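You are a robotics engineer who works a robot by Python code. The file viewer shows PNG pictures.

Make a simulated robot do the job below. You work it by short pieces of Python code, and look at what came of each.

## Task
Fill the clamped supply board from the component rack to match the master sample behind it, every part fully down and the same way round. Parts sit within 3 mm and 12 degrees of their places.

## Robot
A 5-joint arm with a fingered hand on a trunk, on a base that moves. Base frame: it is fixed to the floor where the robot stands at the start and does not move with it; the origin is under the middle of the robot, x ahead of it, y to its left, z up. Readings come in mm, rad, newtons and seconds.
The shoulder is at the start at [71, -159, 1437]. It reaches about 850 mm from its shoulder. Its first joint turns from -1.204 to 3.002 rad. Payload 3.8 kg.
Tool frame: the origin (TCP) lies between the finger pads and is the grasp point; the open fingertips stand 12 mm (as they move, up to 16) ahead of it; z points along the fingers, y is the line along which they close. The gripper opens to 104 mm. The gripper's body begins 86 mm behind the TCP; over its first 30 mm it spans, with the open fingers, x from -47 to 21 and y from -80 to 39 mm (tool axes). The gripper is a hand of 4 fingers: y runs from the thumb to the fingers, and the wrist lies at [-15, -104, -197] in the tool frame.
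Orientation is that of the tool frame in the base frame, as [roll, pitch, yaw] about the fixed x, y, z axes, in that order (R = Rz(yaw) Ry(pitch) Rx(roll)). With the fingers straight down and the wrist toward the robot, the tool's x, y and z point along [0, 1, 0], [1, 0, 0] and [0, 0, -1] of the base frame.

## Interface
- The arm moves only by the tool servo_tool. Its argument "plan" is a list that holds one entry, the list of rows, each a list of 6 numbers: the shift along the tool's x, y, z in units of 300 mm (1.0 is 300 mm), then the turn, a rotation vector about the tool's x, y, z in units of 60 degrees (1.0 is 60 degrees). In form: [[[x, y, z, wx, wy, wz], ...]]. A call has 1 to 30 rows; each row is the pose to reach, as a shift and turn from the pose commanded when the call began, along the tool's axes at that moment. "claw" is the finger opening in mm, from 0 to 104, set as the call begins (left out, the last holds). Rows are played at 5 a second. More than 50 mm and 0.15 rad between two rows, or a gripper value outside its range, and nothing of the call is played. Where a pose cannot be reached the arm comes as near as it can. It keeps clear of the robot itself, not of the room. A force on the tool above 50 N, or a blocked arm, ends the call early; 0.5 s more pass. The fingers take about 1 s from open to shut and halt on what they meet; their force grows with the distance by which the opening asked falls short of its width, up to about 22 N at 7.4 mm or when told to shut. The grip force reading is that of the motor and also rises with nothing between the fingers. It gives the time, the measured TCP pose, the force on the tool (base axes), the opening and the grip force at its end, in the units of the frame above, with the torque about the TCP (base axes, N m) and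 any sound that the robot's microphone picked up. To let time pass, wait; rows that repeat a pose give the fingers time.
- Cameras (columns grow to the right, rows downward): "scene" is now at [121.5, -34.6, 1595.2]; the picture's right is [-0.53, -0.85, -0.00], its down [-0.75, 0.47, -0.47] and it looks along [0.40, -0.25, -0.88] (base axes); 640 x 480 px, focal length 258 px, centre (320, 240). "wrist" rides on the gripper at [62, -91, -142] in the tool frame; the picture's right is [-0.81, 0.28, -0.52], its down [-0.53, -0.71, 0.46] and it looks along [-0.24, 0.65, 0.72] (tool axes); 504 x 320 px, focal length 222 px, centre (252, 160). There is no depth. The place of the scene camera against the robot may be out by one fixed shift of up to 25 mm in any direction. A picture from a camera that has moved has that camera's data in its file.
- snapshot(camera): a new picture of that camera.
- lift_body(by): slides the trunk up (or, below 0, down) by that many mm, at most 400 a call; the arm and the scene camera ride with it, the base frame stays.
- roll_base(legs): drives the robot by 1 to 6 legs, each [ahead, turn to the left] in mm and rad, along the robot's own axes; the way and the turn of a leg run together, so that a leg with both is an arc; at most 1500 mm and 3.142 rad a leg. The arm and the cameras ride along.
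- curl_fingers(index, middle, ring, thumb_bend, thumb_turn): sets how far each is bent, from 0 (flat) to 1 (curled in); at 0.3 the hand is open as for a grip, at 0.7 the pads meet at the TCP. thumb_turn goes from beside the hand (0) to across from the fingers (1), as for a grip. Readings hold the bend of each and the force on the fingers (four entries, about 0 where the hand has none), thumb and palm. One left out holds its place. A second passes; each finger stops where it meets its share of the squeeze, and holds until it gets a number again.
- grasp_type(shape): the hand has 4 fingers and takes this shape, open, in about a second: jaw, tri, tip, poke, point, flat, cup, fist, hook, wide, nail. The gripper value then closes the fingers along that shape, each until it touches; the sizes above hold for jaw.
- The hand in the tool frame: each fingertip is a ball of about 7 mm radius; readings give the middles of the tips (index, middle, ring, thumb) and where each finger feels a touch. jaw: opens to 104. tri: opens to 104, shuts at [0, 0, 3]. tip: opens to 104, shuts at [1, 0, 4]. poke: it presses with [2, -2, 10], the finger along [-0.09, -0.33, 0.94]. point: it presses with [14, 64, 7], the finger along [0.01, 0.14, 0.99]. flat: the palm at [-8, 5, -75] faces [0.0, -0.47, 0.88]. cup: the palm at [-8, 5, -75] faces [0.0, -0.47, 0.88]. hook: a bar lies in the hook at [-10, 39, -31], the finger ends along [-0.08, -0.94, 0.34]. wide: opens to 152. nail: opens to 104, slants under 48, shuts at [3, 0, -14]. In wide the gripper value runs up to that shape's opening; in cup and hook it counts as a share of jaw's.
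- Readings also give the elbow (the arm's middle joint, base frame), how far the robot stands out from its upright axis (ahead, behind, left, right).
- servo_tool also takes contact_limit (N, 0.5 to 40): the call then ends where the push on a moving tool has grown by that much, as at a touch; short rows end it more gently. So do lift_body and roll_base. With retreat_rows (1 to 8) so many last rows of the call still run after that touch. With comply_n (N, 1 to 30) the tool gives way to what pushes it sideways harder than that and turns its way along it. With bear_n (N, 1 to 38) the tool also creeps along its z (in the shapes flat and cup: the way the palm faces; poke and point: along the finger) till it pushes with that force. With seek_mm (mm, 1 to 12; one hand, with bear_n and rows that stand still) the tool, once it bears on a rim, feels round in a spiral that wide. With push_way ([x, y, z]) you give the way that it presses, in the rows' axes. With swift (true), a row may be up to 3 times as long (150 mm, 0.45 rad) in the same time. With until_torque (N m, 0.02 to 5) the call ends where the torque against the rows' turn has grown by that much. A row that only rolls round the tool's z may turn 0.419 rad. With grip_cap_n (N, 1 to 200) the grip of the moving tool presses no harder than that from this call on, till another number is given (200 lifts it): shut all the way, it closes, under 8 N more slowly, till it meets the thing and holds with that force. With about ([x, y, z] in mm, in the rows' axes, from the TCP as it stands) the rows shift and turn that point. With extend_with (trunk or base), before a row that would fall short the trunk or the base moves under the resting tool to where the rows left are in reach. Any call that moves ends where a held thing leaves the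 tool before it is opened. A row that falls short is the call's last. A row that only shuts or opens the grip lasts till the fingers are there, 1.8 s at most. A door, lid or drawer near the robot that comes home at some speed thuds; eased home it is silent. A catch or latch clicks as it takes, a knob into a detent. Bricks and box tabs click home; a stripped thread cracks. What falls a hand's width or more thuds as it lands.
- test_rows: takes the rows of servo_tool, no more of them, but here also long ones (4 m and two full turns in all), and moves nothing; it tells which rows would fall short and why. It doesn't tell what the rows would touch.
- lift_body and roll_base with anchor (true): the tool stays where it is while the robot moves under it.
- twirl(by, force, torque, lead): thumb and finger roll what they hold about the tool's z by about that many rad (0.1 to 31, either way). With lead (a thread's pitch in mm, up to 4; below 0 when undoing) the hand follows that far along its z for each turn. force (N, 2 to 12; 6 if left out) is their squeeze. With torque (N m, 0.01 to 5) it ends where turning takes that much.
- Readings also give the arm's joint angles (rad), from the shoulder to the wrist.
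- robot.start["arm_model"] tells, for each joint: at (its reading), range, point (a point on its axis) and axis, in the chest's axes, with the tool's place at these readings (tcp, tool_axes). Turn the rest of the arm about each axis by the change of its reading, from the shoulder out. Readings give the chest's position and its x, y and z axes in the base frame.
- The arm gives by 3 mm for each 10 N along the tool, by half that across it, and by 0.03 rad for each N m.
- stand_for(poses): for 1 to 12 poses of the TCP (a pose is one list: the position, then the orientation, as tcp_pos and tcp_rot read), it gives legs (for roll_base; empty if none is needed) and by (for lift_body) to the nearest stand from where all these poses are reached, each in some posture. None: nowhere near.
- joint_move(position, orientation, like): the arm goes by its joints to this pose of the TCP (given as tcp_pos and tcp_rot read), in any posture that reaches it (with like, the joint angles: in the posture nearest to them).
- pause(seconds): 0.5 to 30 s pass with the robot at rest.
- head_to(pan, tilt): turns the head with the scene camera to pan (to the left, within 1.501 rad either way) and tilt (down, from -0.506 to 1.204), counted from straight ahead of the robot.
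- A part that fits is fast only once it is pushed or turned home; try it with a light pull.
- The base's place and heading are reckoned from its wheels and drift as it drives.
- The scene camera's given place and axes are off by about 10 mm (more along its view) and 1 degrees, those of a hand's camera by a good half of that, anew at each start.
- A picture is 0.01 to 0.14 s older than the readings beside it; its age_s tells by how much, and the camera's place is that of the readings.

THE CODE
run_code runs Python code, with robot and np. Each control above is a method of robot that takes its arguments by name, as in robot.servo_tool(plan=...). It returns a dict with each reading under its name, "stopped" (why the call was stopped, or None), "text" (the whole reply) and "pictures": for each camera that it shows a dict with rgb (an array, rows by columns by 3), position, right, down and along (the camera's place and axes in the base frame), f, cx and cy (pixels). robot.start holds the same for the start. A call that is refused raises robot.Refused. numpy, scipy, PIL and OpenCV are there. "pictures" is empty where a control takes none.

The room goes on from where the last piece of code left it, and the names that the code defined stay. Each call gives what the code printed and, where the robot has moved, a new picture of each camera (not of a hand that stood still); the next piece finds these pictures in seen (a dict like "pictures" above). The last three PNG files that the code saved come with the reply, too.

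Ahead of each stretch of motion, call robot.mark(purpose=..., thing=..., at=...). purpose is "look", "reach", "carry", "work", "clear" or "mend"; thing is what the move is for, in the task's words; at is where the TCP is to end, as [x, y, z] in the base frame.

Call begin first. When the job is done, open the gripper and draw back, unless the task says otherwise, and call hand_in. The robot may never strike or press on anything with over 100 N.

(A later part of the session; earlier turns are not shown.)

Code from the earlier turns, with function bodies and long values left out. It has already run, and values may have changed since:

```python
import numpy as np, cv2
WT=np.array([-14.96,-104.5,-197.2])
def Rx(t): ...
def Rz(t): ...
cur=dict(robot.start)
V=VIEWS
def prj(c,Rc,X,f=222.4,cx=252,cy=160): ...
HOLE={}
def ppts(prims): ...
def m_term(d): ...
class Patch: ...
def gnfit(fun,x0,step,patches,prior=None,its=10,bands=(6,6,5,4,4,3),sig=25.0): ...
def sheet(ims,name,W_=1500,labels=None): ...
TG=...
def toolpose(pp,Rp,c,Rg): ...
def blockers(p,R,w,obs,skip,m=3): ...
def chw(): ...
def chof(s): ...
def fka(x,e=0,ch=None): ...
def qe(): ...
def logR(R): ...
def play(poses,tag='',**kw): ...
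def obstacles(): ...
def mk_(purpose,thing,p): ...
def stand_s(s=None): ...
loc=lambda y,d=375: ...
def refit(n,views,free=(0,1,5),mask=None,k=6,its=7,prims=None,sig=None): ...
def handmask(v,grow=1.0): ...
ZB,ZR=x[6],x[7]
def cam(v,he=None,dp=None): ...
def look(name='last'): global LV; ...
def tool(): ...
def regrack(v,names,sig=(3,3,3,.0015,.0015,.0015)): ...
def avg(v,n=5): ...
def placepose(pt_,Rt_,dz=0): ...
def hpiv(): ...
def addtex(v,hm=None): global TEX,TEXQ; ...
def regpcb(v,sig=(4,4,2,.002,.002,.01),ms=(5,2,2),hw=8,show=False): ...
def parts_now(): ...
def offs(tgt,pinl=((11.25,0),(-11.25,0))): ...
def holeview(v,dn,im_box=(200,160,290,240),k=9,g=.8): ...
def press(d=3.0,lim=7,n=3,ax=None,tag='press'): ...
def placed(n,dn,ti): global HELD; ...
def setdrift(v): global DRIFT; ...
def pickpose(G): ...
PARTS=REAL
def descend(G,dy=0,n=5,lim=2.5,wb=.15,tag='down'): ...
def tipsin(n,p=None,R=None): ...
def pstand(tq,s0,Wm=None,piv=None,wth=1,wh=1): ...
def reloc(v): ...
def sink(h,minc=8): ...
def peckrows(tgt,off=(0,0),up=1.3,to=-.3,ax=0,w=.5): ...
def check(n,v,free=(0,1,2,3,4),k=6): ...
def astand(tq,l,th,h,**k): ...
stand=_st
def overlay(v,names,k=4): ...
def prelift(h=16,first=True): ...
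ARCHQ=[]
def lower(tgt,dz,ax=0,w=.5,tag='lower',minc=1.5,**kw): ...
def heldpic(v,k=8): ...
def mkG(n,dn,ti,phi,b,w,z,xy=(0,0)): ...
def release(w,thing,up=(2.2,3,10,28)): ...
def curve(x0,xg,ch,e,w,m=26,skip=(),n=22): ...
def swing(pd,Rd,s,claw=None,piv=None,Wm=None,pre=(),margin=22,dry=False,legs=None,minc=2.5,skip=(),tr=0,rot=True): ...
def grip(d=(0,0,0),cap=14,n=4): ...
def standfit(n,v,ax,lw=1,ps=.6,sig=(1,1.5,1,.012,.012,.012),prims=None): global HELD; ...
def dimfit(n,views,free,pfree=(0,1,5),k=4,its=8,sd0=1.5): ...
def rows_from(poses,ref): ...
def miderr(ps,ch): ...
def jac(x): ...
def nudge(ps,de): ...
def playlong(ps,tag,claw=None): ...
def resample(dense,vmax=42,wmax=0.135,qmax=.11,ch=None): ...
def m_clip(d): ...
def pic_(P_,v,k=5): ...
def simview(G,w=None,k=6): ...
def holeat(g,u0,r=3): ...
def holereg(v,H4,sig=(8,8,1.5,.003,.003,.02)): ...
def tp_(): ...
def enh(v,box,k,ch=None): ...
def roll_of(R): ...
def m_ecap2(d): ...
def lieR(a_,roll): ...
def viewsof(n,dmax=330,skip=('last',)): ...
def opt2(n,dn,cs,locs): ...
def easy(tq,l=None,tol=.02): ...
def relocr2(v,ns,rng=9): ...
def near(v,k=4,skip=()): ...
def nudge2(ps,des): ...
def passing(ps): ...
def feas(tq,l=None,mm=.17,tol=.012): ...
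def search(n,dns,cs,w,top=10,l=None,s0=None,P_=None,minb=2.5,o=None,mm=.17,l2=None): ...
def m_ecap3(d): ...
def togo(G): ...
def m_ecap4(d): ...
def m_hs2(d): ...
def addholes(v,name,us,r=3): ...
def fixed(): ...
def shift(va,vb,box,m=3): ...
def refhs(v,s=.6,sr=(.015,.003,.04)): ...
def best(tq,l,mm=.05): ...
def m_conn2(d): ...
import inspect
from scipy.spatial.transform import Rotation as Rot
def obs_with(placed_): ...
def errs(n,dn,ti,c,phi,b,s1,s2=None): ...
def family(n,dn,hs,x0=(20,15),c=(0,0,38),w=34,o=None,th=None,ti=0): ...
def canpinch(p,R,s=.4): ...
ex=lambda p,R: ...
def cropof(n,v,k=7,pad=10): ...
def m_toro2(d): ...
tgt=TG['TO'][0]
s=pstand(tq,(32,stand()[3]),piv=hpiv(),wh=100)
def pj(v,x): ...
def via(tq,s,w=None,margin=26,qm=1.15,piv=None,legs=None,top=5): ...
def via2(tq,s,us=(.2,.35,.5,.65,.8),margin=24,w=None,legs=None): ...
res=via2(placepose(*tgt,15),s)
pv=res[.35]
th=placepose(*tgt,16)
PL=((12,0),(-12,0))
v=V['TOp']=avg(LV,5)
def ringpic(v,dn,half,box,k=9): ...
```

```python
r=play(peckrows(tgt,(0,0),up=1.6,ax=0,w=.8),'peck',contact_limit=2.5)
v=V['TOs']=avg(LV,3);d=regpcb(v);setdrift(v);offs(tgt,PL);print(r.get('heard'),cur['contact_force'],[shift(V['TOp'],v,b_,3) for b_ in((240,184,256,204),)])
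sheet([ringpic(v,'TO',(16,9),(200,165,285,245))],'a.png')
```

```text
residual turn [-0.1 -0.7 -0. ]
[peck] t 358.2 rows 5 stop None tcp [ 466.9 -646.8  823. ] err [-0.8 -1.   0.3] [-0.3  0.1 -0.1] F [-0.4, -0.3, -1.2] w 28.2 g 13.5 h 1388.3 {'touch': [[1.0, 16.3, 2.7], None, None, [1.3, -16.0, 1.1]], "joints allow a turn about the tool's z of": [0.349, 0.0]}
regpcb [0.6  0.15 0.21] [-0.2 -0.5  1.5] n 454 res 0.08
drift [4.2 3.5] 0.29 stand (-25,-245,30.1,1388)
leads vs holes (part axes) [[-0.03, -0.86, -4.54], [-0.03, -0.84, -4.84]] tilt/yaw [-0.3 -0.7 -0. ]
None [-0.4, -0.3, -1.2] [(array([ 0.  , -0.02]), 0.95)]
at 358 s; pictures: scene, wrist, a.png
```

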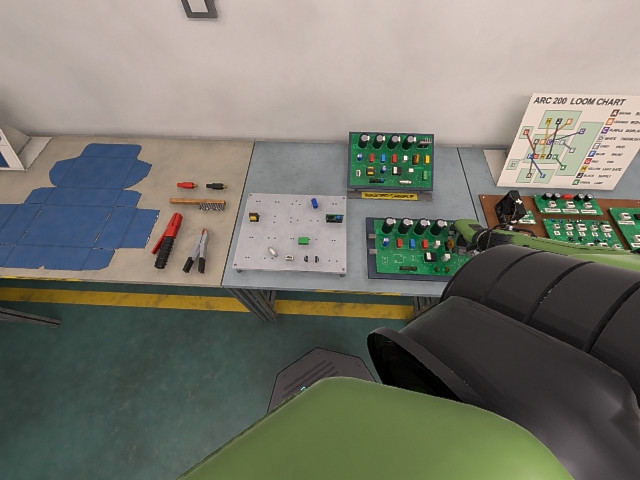

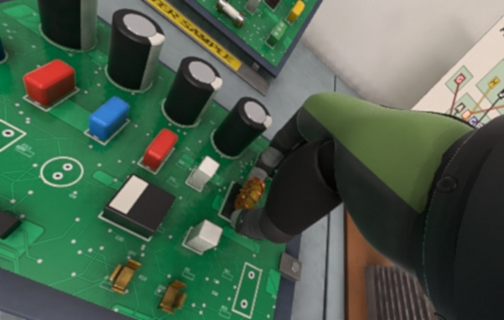

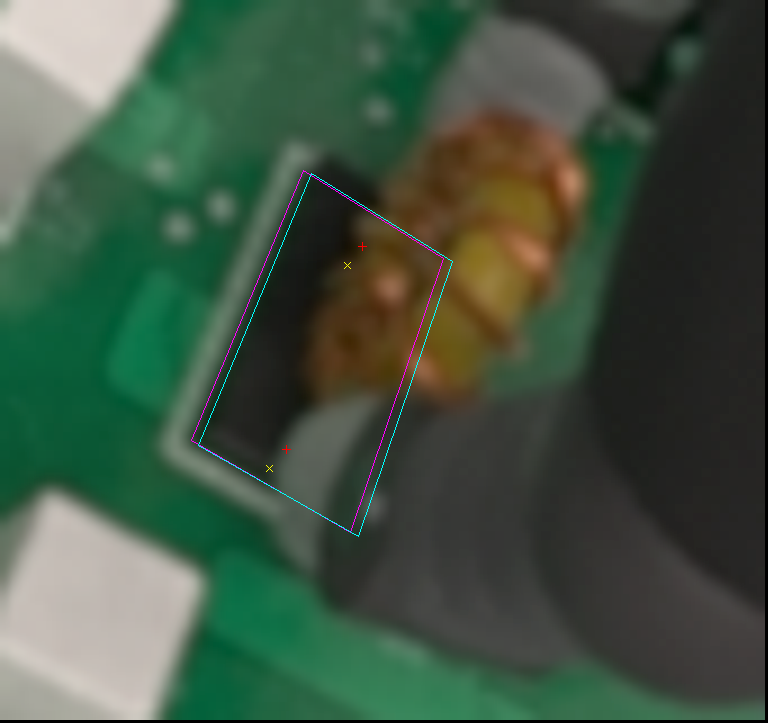

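```python
mk_('work','toroid',tool()[0]-[0,0,1])
r=press(3,4.5);print(r.get('heard'));cur.pop('heard',None)
v=avg(LV,3);d=regpcb(v);setdrift(v);offs(tgt,PL);print([shift(V['TOp'],v,b_,3) for b_ in((240,184,256,204),)])
```

```text
[press] t 359.2 rows 3 stop None tcp [ 467.9 -646.3  822.3] err [0.3 0.2 2. ] [0.1 0.  0.1] F [-0.3, -0.2, 1.9] w 28.2 g 14.3 h 1388.3 {'touch': [[1.5, 16.0, 2.4], None, None, [0.9, -15.9, 1.5]], "joints allow a turn about the tool's z of": [0.349, 0.0]}
None
regpcb [ 0.22 -0.49 -0.29] [ 0.3  0.1 -0.2] n 444 res 0.08
drift [3.5 2.7] 0.3 stand (-26,-245,30.1,1388)
leads vs holes (part axes) [[0.44, -1.04, -5.85], [0.44, -1.05, -6.23]] tilt/yaw [-0.3 -0.9  0. ]
[(array([ 0.11, -0.2 ]), 0.88)]
at 359 s; pictures: scene, wrist
```

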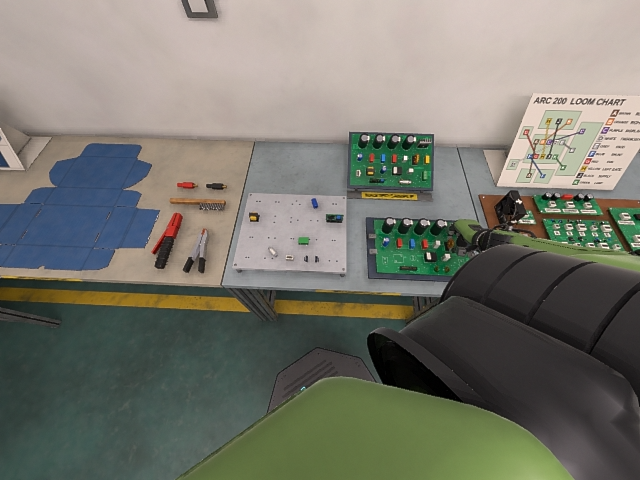

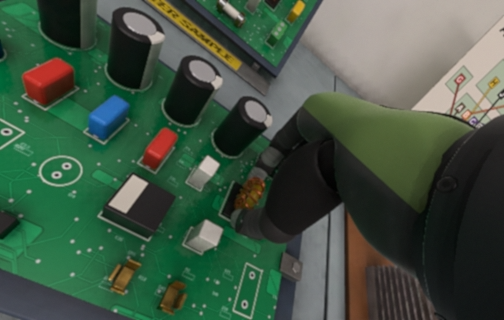

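```python
r=press(3,4.5,n=2);print(r.get('heard'));cur.pop('heard',None)
v=avg(LV,3);d=regpcb(v);setdrift(v);offs(tgt,PL);print([shift(V['TOp'],v,b_,3) for b_ in((240,184,256,204),)])
pt,Rt=tool();o=obstacles();print(blockers(pt,Rt,42,o,('TO',),10))
```

```text
[press] t 359.8 rows 2 stop None tcp [ 467.3 -647.2  820.6] err [-0.7 -0.5  1.7] [-0.   0.1  0. ] F [0.4, -0.6, 5.3] w 27.9 g 14.3 h 1388.1 {'touch': [[0.7, 15.9, 2.0], None, None, [0.9, -15.4, 0.9]], "joints allow a turn about the tool's z of": [0.349, 0.0]}
None
regpcb [0.78 0.47 0.08] [ 1.  -1.2 -0.2] n 453 res 0.08
drift [4.4 4. ] 0.24 stand (-25,-244,30.0,1388)
leads vs holes (part axes) [[0.67, -0.86, -7.0], [0.67, -0.87, -7.46]] tilt/yaw [-0.4 -1.1  0. ]
[(array([ 0.95, -0.62]), 0.7)]
{'pcb': 9, 'CC': 10, 'WA': 6}
at 360 s; pictures: scene, wrist
```

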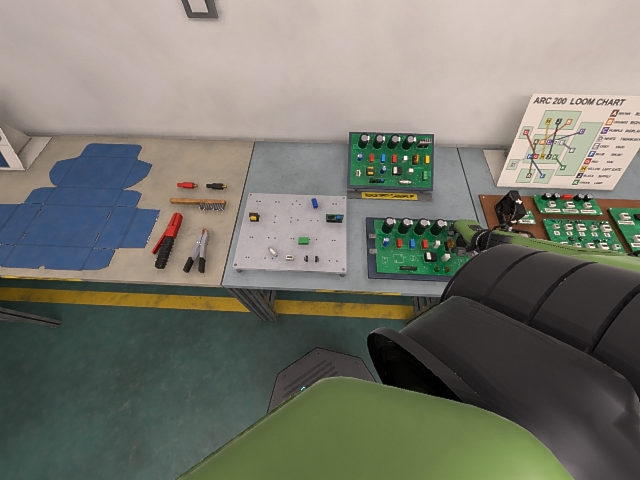

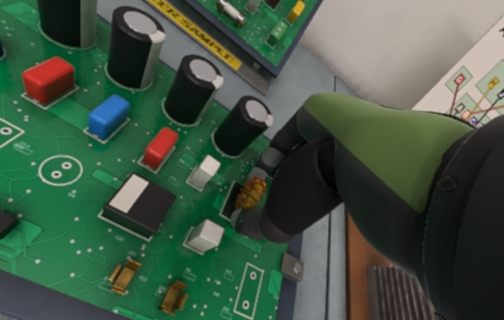

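```python
placed('TO','TO',0)
release(42,'toroid',up=(2.5,3.5,13,30))
v=V['TOc']=avg(LV,4);regpcb(v);ims=check('TO',v);setdrift(v);addtex(v);print(qe())
sheet(ims+overlay(v,['TO'],7),'a.png')
```

```text
[release] t 361.1 rows 4 stop None tcp [ 467.5 -645.5  847.8] err [-1.   1.  -2.9] [ 0.2 -0.   0.2] F [0.1, -0.8, -0.7] w 40.6 g 0.1 h 1387.0 {"joints allow a turn about the tool's z of": [0.0, -0.175]}
regpcb [ 0.49 -0.82 -0.35] [-0.1 -1.5  0.2] n 388 res 0.08
TO refit [-0.56  0.49  1.78 -0.65 -1.17] sd [0.15 0.12 0.19 0.36 0.65] rms 7.0
drift [4.6 3.5] 0.25 stand (-24,-244,30.0,1387)
(array([-0.89,  1.16,  1.45, -0.29,  1.63]), -0.0012415725006793227)
at 361 s; pictures: scene, wrist, a.png
```

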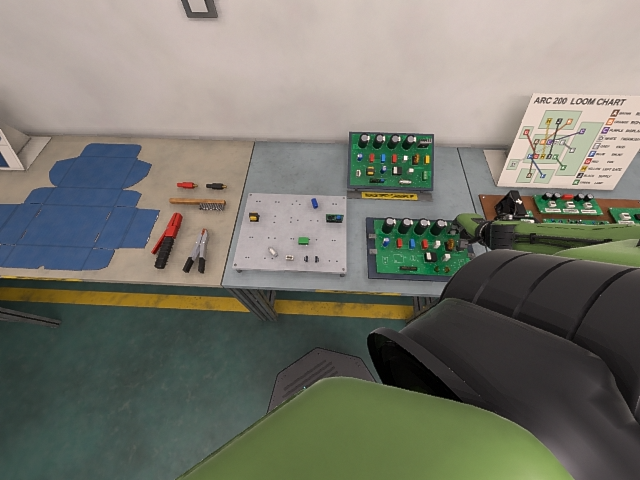

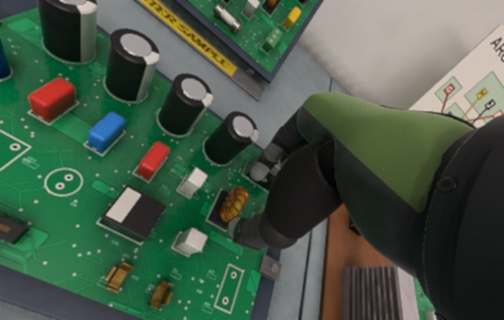

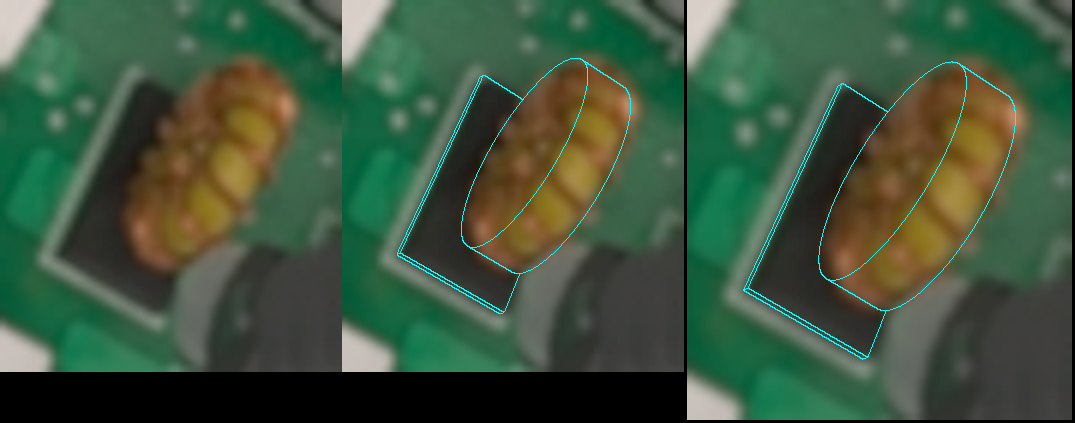

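```python
L0=stand()[:2].copy();o=obstacles()
print(viewsof('TB'),PARTS['TB']['d'],HOLE['TB'])
for b in (38,41,44,47,50):
    G=mkG('TB','TB',0,0,b,30,13,(0,3.9));tp=pickpose(G);tq=toolpose(*TG['TB'][0],G['c'],G['Rg'])
    print(b,blockers(*tp,40,o,('TB',),8),blockers(*tq,36,o,('TB',),8),best(tp,L0),'|',[best(tq,l) for l in(loc(-70,370),loc(-95,370),loc(-120,370),loc(-150,370))])
for b in (-50,-53,-56):
    G=mkG('E2','EB',0,90,b,16.4,24,(1.2,0));tp=pickpose(G);tq=toolpose(*TG['EB'][0],G['c'],G['Rg'])
    print('E2',b,blockers(*tp,26,o,('E2',),8),blockers(*tq,22,o,('E2',),8))
    for d in (360,370,380):print(d,[best(tp,loc(y,d))+'/'+best(tq,loc(y,d)) for y in(-50,-70,-95,-120)])
sheet([cropof('TB',V[k],6) for k in [a[1] for a in viewsof('TB')[:6]]],'a.png')
```

```text
[(173, 'WAm'), (195, 'CCg'), (198, 'CCd'), (230, 'CCh'), (243, 'r1'), (264, 'E1d'), (275, 'WBh')] [30.3 11.  20.2] [[ 418.18 -673.5 ]
 [ 398.25 -671.75]]
38 {'rack': -1} {'pcb': 6, 'TO': 5} 0.19  97,1245 | ['0.76  -6,1345', '0.76  -7,1310', '0.69  -7,1280', '0.52  -4,1250']
41 {'rack': 2} {'pcb': 6, 'TO': 4} 0.19  98,1260 | ['0.76 -10,1280', '0.69  -8,1260', '0.55  -4,1240', '0.42  -1,1220']
44 {'rack': 2} {'pcb': 6, 'TO': 3} 0.19  99,1275 | ['0.71 -13,1230', '0.57  -6,1220', '0.45  -3,1205', '0.34   2,1195']
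47 {'rack': 2} {'pcb': 6, 'TO': 3} 0.19 100,1290 | ['0.59 -10,1195', '0.48  -4,1190', '0.38  -1,1180', '0.28   2,1170']
50 {'rack': 2} {'pcb': 6, 'TO': 2} 0.19 101,1305 | ['0.50  -7,1165', '0.40  -4,1155', '0.32  -1,1150', '0.22   2,1140']
E2 -50 {'rack': 2} {'FB': 3}
360 ['0.14  53,1295/0.22  27,1360', '0.11  55,1300/0.21  28,1370', '0.10  56,1290/0.20  28,1375', '0.11  58,1290/0.21  30,1385']
370 ['0.14  54,1280/0.20  27,1350', '0.10  55,1275/0.21  28,1360', '0.10  57,1275/0.20  29,1370', '0.08  59,1270/0.18  30,1375']
380 ['0.12  55,1260/0.17  28,1345', '0.09  57,1265/0.17  28,1345', '0.08  58,1255/0.16  29,1355', '0.05  60,1250/0.18  31,1370']
E2 -53 {'rack': 2} {'socket': 6, 'FB': 3}
360 ['0.17  52,1315/0.19  28,1350', '0.16  53,1310/0.21  30,1365', '0.16  55,1310/0.19  30,1370', '0.14  56,1305/0.16  31,1375']
370 ['0.17  52,1295/0.21  29,1345', '0.15  54,1295/0.21  30,1355', '0.15  56,1295/0.20  31,1365', '0.10  57,1285/0.17  32,1370']
380 ['0.13  53,1275/0.19  29,1335', '0.15  55,1280/0.20  30,1345', '0.11  57,1280/0.19  31,1355', '0.11  59,1275/0.18  33,1365']
E2 -56 {'rack': 2} {'socket': 4, 'FB': 2}
360 ['0.21  50,1325/0.22  30,1350', '0.19  52,1330/0.19  31,1355', '0.19  53,1325/0.19  32,1365', '0.16  55,1320/0.19  33,1375']
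370 ['0.19  51,1310/0.17  30,1335', '0.19  53,1315/0.21  32,1350', '0.18  54,1310/0.18  33,1360', '0.15  56,1305/0.13  33,1360']
380 ['0.19  52,1295/0.19  31,1330', '0.18  53,1295/0.19  32,1340', '0.17  55,1295/0.18  33,1350', '0.15  57,1290/0.16  35,1360']
at 361 s; pictures: a.png
```

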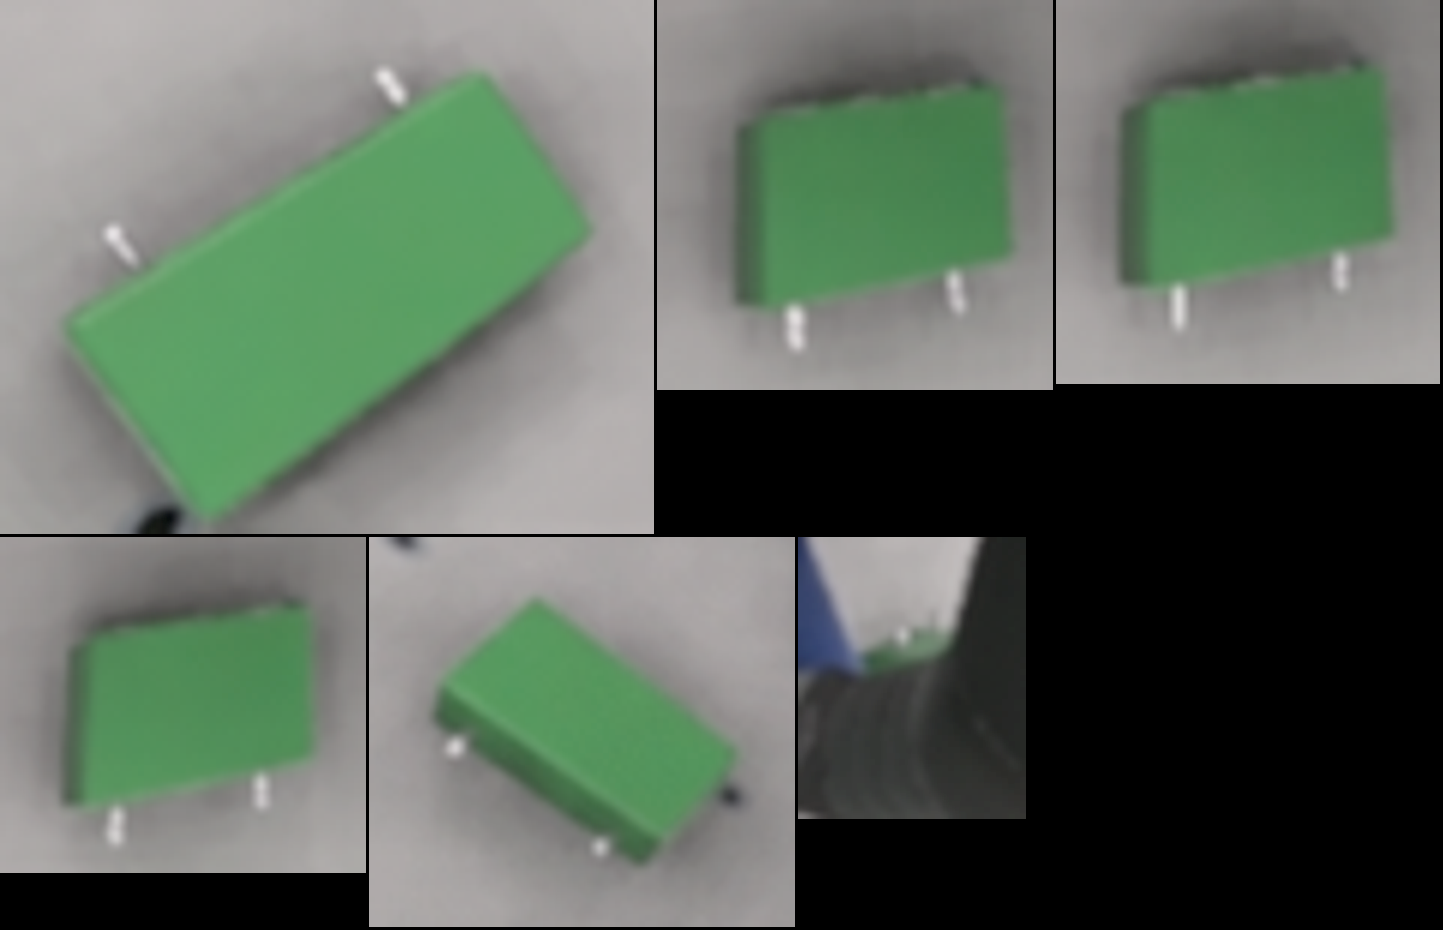

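```python
G=mkG('TB','TB',0,0,44,30,13,(0,3.9));tp=pickpose(G);tq=toolpose(*TG['TB'][0],G['c'],G['Rg']);L1=loc(-68,365);print(L1)
B=feas(tp,L0,mm=.12)
for i in np.argsort(-B[3])[:14]:print(round(B[0][i]),B[1][i],B[2][i],round(B[3][i],2))
s1=astand(tp,L0,99,1275);s2=astand((tq[0]+[0,0,3],tq[1]),L1,-10,1235)
print(tp[1],tq[1]);print(stand_s(),qe())
Rc=chof(s1)[1];print('wrist',tp[0]+tp[1]@WT,tq[0]+tq[1]@WT)
```

```text
[  3.15 -68.  ]
99 1275.0 [-1.01  0.93  0.51  1.62  1.57] 0.19
98 1275.0 [-1.03  0.95  0.55  1.6   1.57] 0.17
97 1275.0 [-1.03  0.97  0.59  1.57  1.57] 0.17
96 1275.0 [-1.04  0.98  0.62  1.55  1.57] 0.16
95 1275.0 [-1.04  1.    0.64  1.53  1.58] 0.16
93 1275.0 [-1.04  1.03  0.69  1.5   1.58] 0.16
94 1275.0 [-1.04  1.02  0.67  1.52  1.58] 0.16
88 1270.0 [-1.06  1.13  0.82  1.42  1.6 ] 0.14
82 1260.0 [-1.06  1.24  0.95  1.34  1.63] 0.14
85 1265.0 [-1.06  1.18  0.89  1.38  1.61] 0.14
89 1270.0 [-1.07  1.11  0.8   1.43  1.6 ] 0.13
102 1270.0 [-1.01  0.89  0.42  1.69  1.56] 0.12
stand (-24,-244,99.0,1273) [-1.03  0.94  0.53  1.61  1.57] [-0. -0. -0.] elbow [ 427. -262. 1144.]
stand (3,-68,-10.1,1238) [ 0.02  0.71  1.61 -0.92 -0.1 ] [-0. -0. -0.] elbow [  37. -470.  980.]
[[-0.69  0.06 -0.72]
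 [ 0.04  1.    0.04]
 [ 0.72 -0.   -0.69]] [[ 0.06  1.   -0.06]
 [ 0.72 -0.09 -0.69]
 [-0.69  0.   -0.72]]
(-24,-244,30.0,1387) (array([-0.89,  1.16,  1.45, -0.29,  1.63]), -0.0012415725006793227)
wrist [ 644.62 -299.58  964.04] [ 315.5  -531.55  967.98]
at 361 s; pictures: none, as the robot has not moved
```

```python
s1=pstand((tp[0]+[0,0,1],tp[1]),(93.5,1275),wth=300)
swing(tp[0]+[0,0,1],tp[1],s1,claw=41,dry=True);print(np.array(ARCHQ)[::8]);ch=chw();print([fka(x,0,ch)[0].round() for x in ARCHQ[::8]])
```

```text
stand (-24,-244,93.5,1275) [-1.05  1.03  0.69  1.51  1.58] [ 0.  0. -0.]
swing raise 0 q [-1.05  1.03  0.69  1.51  1.58] sweep {'KD': (76.9, 30), 'bench2': (89.6, 0), 'CA': (95.1, 21)} path {'TO': (19.1, 0), 'HS': (23.0, 0), 'FY': (24.6, 2)} rows 16
[[-0.89  1.16  1.45 -0.29  1.63]
 [-1.03  1.28  1.31 -0.03  1.64]
 [-1.05  1.26  1.2   0.23  1.64]
 [-1.02  1.18  1.1   0.48  1.63]
 [-1.    1.12  1.    0.72  1.62]
 [-1.02  1.09  0.91  0.96  1.61]
 [-1.06  1.09  0.82  1.19  1.6 ]
 [-1.07  1.06  0.72  1.42  1.59]]
[array([ 468., -646.,  848.]), array([ 450., -693.,  859.]), array([ 428., -699.,  859.]), array([ 401., -690.,  859.]), array([ 371., -681.,  867.]), array([ 339., -681.,  885.]), array([ 307., -689.,  913.]), array([ 274., -691.,  943.])]
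at 361 s; pictures: none, as the robot has not moved
```

```python
mk_('reach','terminal block',tp[0])
swing(tp[0]+[0,0,1],tp[1],s1,claw=41)
v=V['TBh0']=avg(LV,4);relocr2(v,near(v));print(near(v))
sheet(overlay(v,near(v),6),'a.png');pt,Rt=tool();print(pt-tp[0],np.degrees(logR(Rt@tp[1].T)),qe())
```

```text
swing raise 0 q [-1.05  1.03  0.69  1.51  1.58] sweep {'KD': (76.9, 30), 'bench2': (89.6, 0), 'CA': (95.1, 21)} path {'TO': (19.1, 0), 'HS': (23.0, 0), 'FY': (24.6, 2)} rows 16
nudge ['5/4', '15/5', '40/6']
[swing] t 364.7 rows 16 stop None tcp [ 258.  -685.1  951. ] err [-2.8  0.6  0.5] [-0.4  0.1 -0.4] F [0.2, -0.5, -0.1] w 41.2 g 0.0 h 1388.1 {"joints allow a turn about the tool's z of": [0.0, 0.0]}
turn 63.5 None stand (-23,-245,93.5,1388) wanted 93.5
coarse 5.7 [1. 1.] 0.0
drift [0.2 5. ] 1.32 stand (-23,-244,93.4,1388)
reg [-0.1  -0.73  1.04] [ 0.6  -1.31 -3.51] rms 19.1 {'h2b': [0.2, 0.1], 'h4a': [-0.1, -0.1], 'h9b': [-0.0, -0.0], 'h9c': [-0.1, 0.0]}
drift [1.1 6.3] 1.12 stand (-23,-243,93.2,1388)
[]
Traceback (most recent call last):
  File "code294", line 4, in <module>
    sheet(overlay(v,near(v),6),'a.png');pt,Rt=tool();print(pt-tp[0],np.degrees(logR(Rt@tp[1].T)),qe())
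    ~~~~~^^^^^^^^^^^^^^^^^^^^^^^^^^^^^^
ValueError: max() iterable argument is empty
at 368 s; pictures: scene, wrist
```

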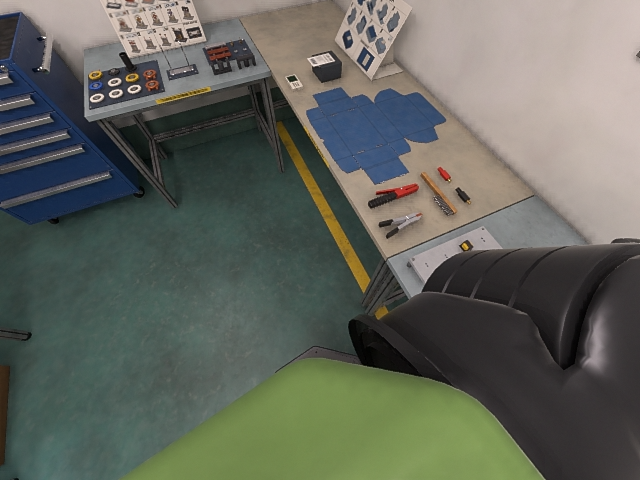

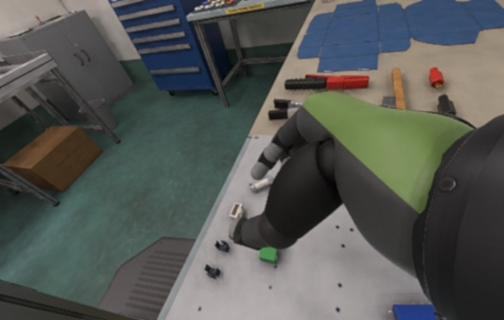

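```python
sheet(overlay(v,['TB','CN','FU','E2'],8),'a.png');pt,Rt=tool();print(pt-tp[0],np.degrees(logR(Rt@tp[1].T)),qe())
s1=pstand((tp[0],tp[1]),(np.degrees(stand()[2]),1275),wth=300)
```

```text
[ -1.19  -3.53 114.73] [-1.9  -0.3   1.19] (array([-1.1 ,  1.05,  0.74,  1.47,  1.58]), -0.004798255774220775)
stand (-23,-243,93.2,1274) [-1.05  1.03  0.69  1.5   1.58] [ 0.2  0.  -0.1]
at 368 s; pictures: a.png
```

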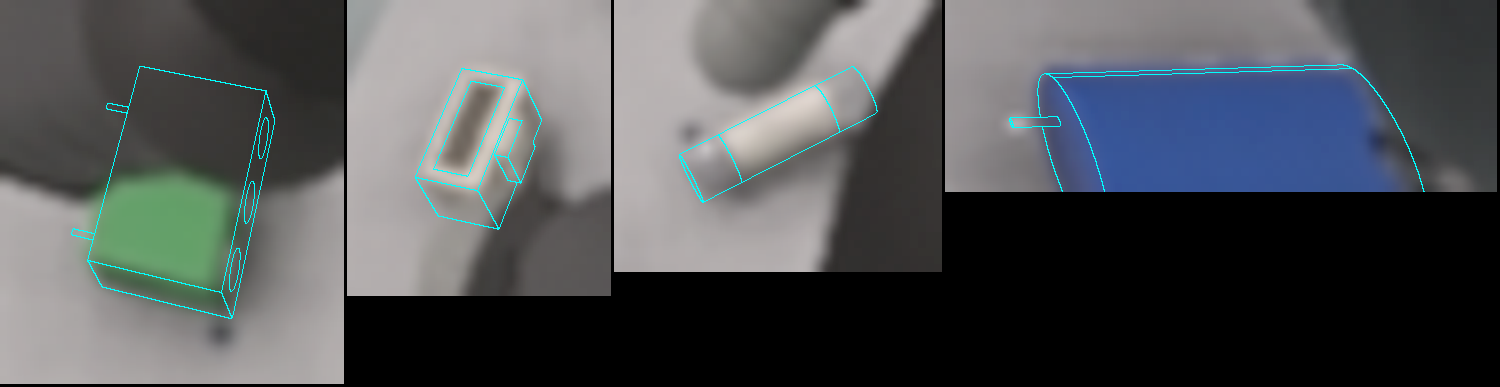

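```python
sink(1286,minc=3)
v=V['TBh']=avg(LV,6);relocr2(v,['CN','FU']);print(near(v))
sheet(overlay(v,['TB','CN','FU'],8),'a.png');tipsin('TB');print(togo(G),qe())
```

```text
sink -102 {'TB': (6.8, 11), 'rack': (14.9, 11), 'KD': (37.9, 11)}
lift -102.1 None stand (-24,-242,93.2,1287) tcp [ 496.2 -189.3  849.8]
coarse 3.9 [ 0.  -0.5] 0.0
drift [0.6 5.4] 1.13 stand (-24,-242,93.2,1287)
reg [0.12 0.17 0.06] [ 0.69 -2.51  1.73] rms 6.4 {'h4a': [0.0, -0.1], 'h7a': [0.0, 0.1]}
drift [0.2 4.7] 1.23 stand (-24,-243,93.3,1287)
[]
tips in part [[25.8, 14.7, 10.3], [-31.1, 17.0, 12.3]] above rack [np.float64(20.2), np.float64(22.6)] [0.0, 0.0, 0.1, 0.0, 0.1, 0.0]
[  2.08   2.54 -12.23] (array([-1.09,  1.05,  0.73,  1.47,  1.58]), 0.004628269152666684)
at 370 s; pictures: scene, wrist, a.png
```

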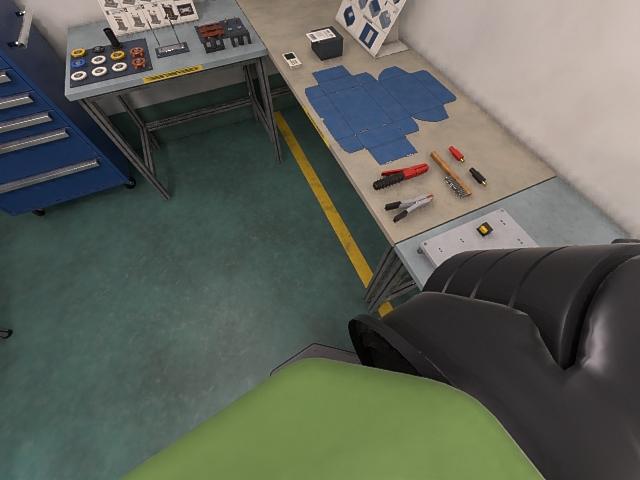

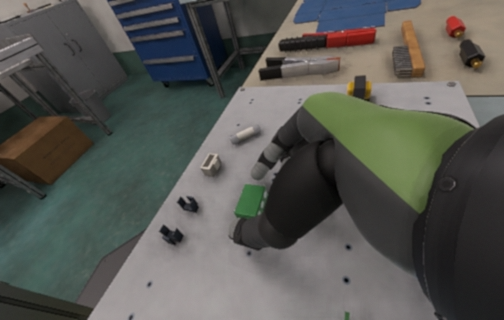

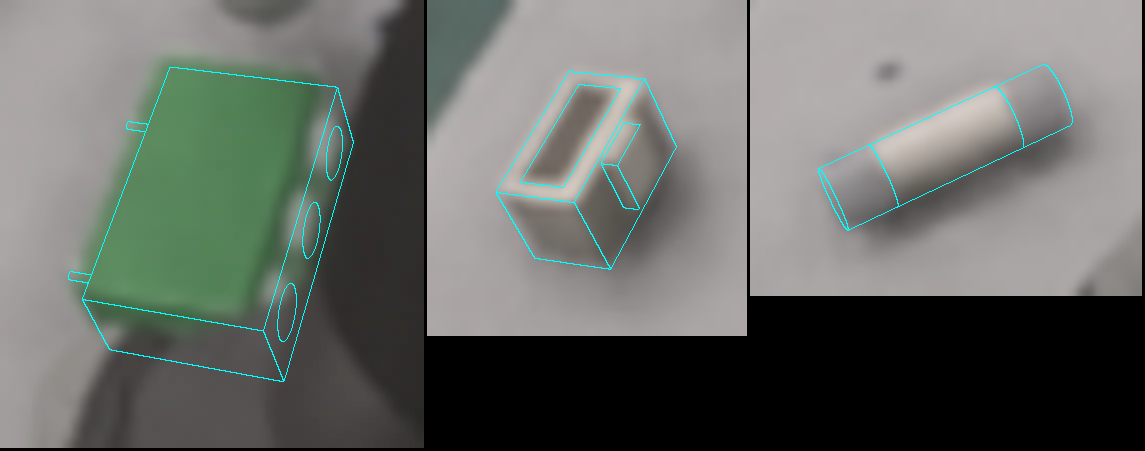

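```python
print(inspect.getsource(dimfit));print([(a['t'],np.round(a['c'],1),a.get('s'),a.get('r'),a.get('h'),a['m']) for a in m_term(PARTS['TB']['d'])])
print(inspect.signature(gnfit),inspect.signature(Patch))
sheet([overlay(V[k],['TB'],6)[0] for k in('WAm','CCg','CCh','r1','TBh0')],'a.png')
```

```text
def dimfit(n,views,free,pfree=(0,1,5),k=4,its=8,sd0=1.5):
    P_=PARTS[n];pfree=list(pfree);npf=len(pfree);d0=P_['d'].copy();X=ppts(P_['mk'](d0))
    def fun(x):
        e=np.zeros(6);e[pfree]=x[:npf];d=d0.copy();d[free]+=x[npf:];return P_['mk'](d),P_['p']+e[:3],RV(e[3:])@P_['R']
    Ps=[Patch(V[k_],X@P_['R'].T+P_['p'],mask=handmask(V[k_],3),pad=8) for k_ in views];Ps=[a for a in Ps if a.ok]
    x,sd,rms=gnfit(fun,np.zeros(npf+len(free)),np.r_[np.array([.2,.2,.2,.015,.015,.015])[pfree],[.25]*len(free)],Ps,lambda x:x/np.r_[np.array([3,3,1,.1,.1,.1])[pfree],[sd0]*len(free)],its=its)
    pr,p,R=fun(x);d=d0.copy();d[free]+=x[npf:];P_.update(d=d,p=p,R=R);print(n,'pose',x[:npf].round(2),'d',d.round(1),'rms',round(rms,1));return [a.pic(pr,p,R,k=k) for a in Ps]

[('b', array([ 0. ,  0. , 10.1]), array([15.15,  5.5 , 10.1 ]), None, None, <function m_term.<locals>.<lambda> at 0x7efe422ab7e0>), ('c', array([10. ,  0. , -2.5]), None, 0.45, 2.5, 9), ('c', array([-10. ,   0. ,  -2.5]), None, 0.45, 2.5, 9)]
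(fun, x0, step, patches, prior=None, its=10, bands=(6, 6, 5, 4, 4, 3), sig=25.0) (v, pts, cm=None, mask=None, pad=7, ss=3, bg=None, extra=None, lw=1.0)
at 370 s; pictures: a.png
```

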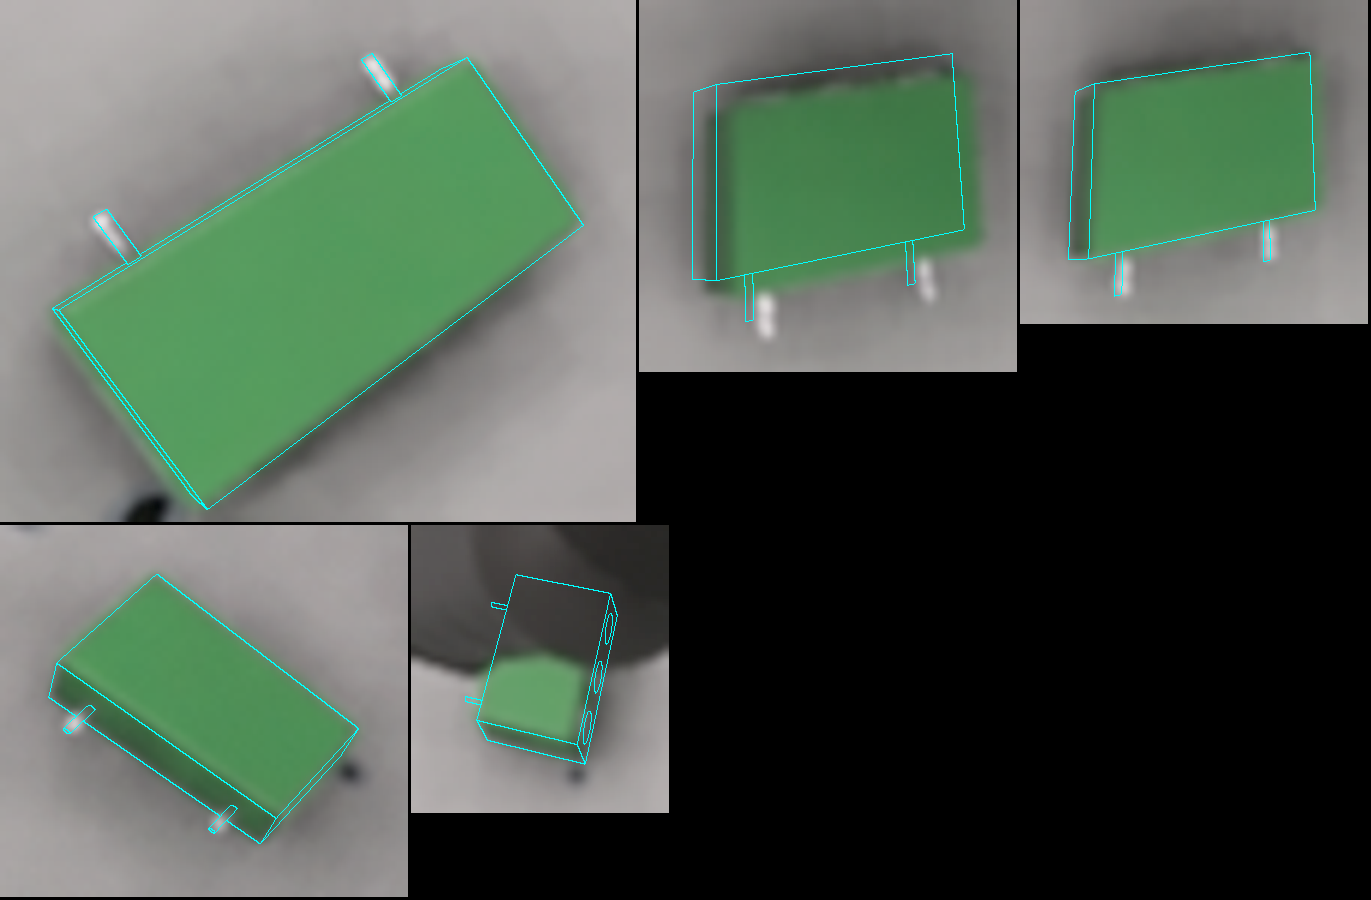

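```python
for k in('CCg','CCd','CCh','WAm','r1'):
    vv=V[k];ns=[n for n in near(vv) if n in('TR','E2','FU','CN')];print(k,ns,end=' ');regrack(vv,ns,sig=(2,2,1,.003,.003,.006))
bak=dict(PARTS['TB']);bak['d']=bak['d'].copy()
ims=dimfit('TB',['WAm','CCg','CCh','r1','TBh','TBh0'],[0,1,2],pfree=(0,1,2,4,5),k=5,its=10,sd0=2)
print(PARTS['TB']['p'],Rot.from_matrix(PARTS['TB']['R']).as_euler('xyz',degrees=True));sheet(ims,'a.png')
```

```text
CCg ['E2'] reg [ 0.69  1.15 -0.14] [-1.15 -6.01  0.42] rms 6.0 {'h1a': [0.0, -0.2], 'h1b': [0.1, -0.1], 'h2b': [0.2, -0.2], 'h3a': [0.1, -0.1], 'h3b': [-0.1, 0.1], 'h5b': [-0.3, -0.1], 'h9a': [0.0, 0.1], 'h9b': [-0.1, 0.3], 'h9c': [0.2, 0.2]}
CCd ['E2'] reg [-0.79 -0.01  0.16] [-0.33 -3.6   0.17] rms 5.5 {'h1a': [0.0, -0.1], 'h1b': [0.1, -0.1], 'h2b': [0.2, -0.2], 'h3a': [0.0, -0.1], 'h3b': [-0.2, 0.1], 'h5b': [-0.2, -0.0], 'h9a': [-0.1, 0.1], 'h9b': [-0.1, 0.3], 'h9c': [0.2, 0.2]}
CCh ['E2'] reg [-1.29 -0.41  0.08] [ 1.11 -5.21  0.37] rms 5.4 {'h1a': [-0.0, -0.1], 'h1b': [0.1, -0.1], 'h2b': [0.1, -0.2], 'h3a': [0.1, -0.1], 'h3b': [-0.2, 0.1], 'h5b': [-0.2, -0.0], 'h9a': [-0.0, 0.0], 'h9b': [-0.0, 0.3], 'h9c': [0.2, 0.2]}
WAm [] reg [-1.7   0.21  0.54] [-1.85 -7.74 -1.41] rms 22.8 {'h1a': [0.1, 0.1], 'h1b': [-0.0, 0.1], 'h5a': [0.1, 0.0], 'h5b': [0.1, -0.0], 'h6a': [-0.0, 0.0], 'h6b': [-0.0, 0.1], 'h7a': [-0.0, -0.1], 'h7b': [0.0, -0.1], 'h9b': [-0.2, -0.1]}
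r1 ['E2'] reg [-0.39  0.59 -0.06] [-2.16 -1.72 -0.64] rms 5.1 {'h1a': [-0.0, -0.1], 'h1b': [-0.0, -0.0], 'h2a': [0.1, 0.2], 'h2b': [0.0, -0.0], 'h3a': [0.0, -0.1], 'h4a': [-0.0, -0.0], 'h4b': [-0.0, -0.0]}
TB pose [-0.19 -0.37  1.17 -0.01  0.  ] d [30.6 11.3 19.5] rms 4.1
[ 482.54 -186.1   832.77] [89.57  0.01 86.83]
at 370 s; pictures: a.png
```

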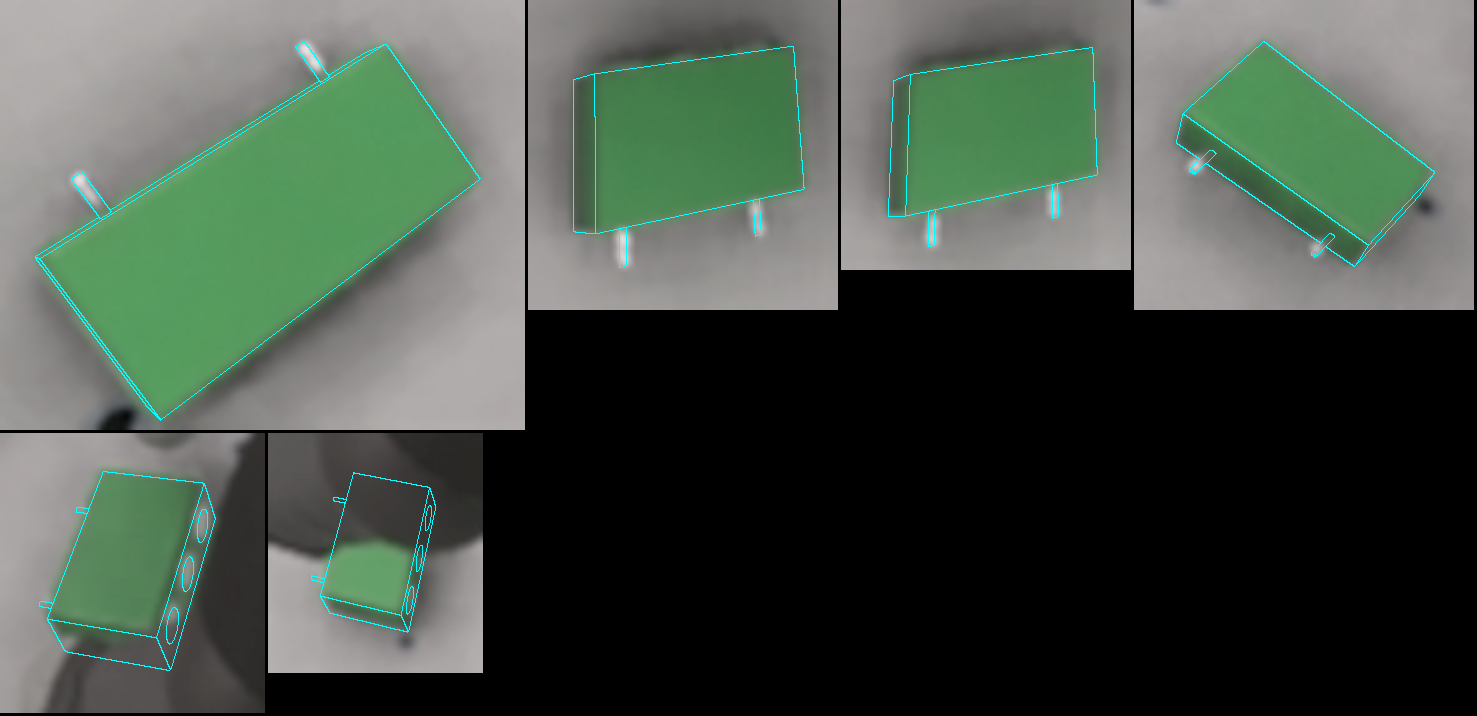

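```python
def m_term2(d):
    pr=m_term(d[:3])
    for a in pr:
        if a['m']==9:a['c']=a['c']+[0,d[3],0]
    return pr
P_=PARTS['TB'];d0=np.r_[P_['d'],0];X=ppts(m_term2(d0));p0=P_['p'].copy();R0t=Rz(np.radians(86.83))@Rx(np.pi/2)
def fun(x):
    d=d0+x[3:];return m_term2(d),np.r_[p0[:2]+x[:2],ZR+d[1]/2],Rz(x[2])@R0t
Ps=[Patch(V[k_],X@P_['R'].T+P_['p'],mask=handmask(V[k_],3),pad=8) for k_ in ['WAm','CCg','CCh','r1','TBh','TBh0']]
x,sd,rms=gnfit(fun,np.r_[0,0,0,0,1.2,0,0],[.2,.2,.015,.25,.25,.25,.25],Ps,lambda x:x/np.r_[3,3,.1,2,2,2,2],its=10);print(x,sd,rms,d0+x[3:]);pr,p,R=fun(x)
sheet([a.pic(pr,p,R,k=5) for a in Ps],'a.png')
# outline on the board
v_=V['CCc'];print([k for k in V if k[-1]=='c'])
```

```text
[-0.01 -0.02 -0.    0.01  1.32 -0.03  0.4 ] [0.03 0.03 0.   0.07 0.1  0.06 0.12] 4.066797392044632 [30.65 12.62 19.44  0.4 ]
['FBc', 'WAc', 'RAc', 'WBc', 'E1c', 'CCc', 'HSc', 'CDc', 'CBc', 'CAc', 'TOc']
at 370 s; pictures: a.png
```

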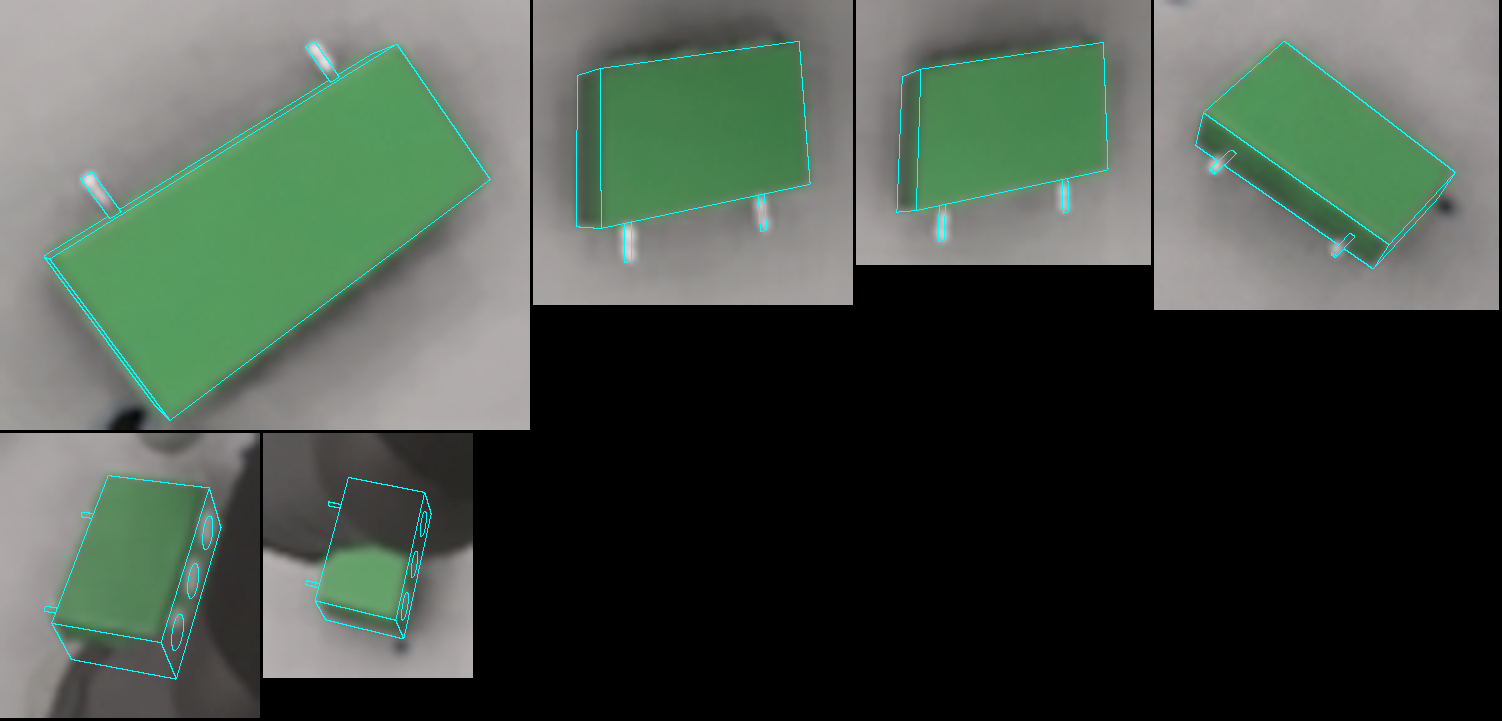

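```python
def m_term3(d):
    pr=m_term(d[:3])
    for a in pr:
        if a['m']!=9:a['c']=a['c']+[0,-d[3],0]
    return pr
d=d0+x[3:];PARTS['TB'].update(mk=m_term3,d=d,p=p+R@[0,d[3],0],R=R);print(PARTS['TB']['p'])
G=mkG('TB','TB',0,0,45.5,30.6,12.5,(0,3.0));tp=pickpose(G);print(togo(G))
descend(G,n=4,wb=.15);print(qe())
v=V['TBd']=avg(LV,6);regrack(v,['CN','FU'],sig=(2,2,1,.002,.002,.004));setdrift(v);tipsin('TB');print(togo(G))
p,R,ims=refit('TB',[v],free=(0,1),k=7);sheet(ims,'a.png')
```

```text
[ 482.53 -186.12  832.8 ]
[  1.38   2.16 -11.92]
turn left over (tool axes) [-0.  -1.1  0. ] {'rack': (1.9, 3), 'TB': (4.2, 1), 'KD': (30.5, 3)}
[down] t 371.6 rows 4 stop stopped in row 4: the force on the tool changed by as much as was asked; the commanded pose now lies on the row's line, as far along as the tool got tcp [ 497.8 -188.6  838.7] err [ 0.2 -1.3  0.5] [-0.1  0.4  0.1] F [-0.4, 0.1, 0.5] w 41.2 g 0.0 h 1285.5 {'touch': [[-4.7, 29.3, 11.4], None, None, None], "joints allow a turn about the tool's z of": [0.0, 0.0], 'stopped in row 4': "the force on the tool changed by as much as was asked; the commanded pose now lies on the row's line, as far along as the tool got"}
(array([-1.06,  1.02,  0.71,  1.45,  1.55]), 0.003301807975766407)
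reg [ 0.21  0.   -0.22] [ 1.67 -2.27  0.43] rms 11.6 {'h4a': [0.1, -0.0], 'h6a': [-0.9, 1.5], 'h6b': [0.9, -1.4], 'h7a': [0.0, -0.1]}
drift [-0.9  4. ] 1.28 stand (-25,-245,93.3,1286)
tips in part [[26.9, 3.2, 12.4], [-29.2, 3.6, 13.8]] above rack [np.float64(9.9), np.float64(10.3)] [0.9, 0.0, 0.1, 0.0, 0.1, 0.0]
[-0.51  0.78 -0.56]
TB refit [-0.12  0.78] sd [0.05 0.07] rms 4.6
at 372 s; pictures: scene, wrist, a.png
```

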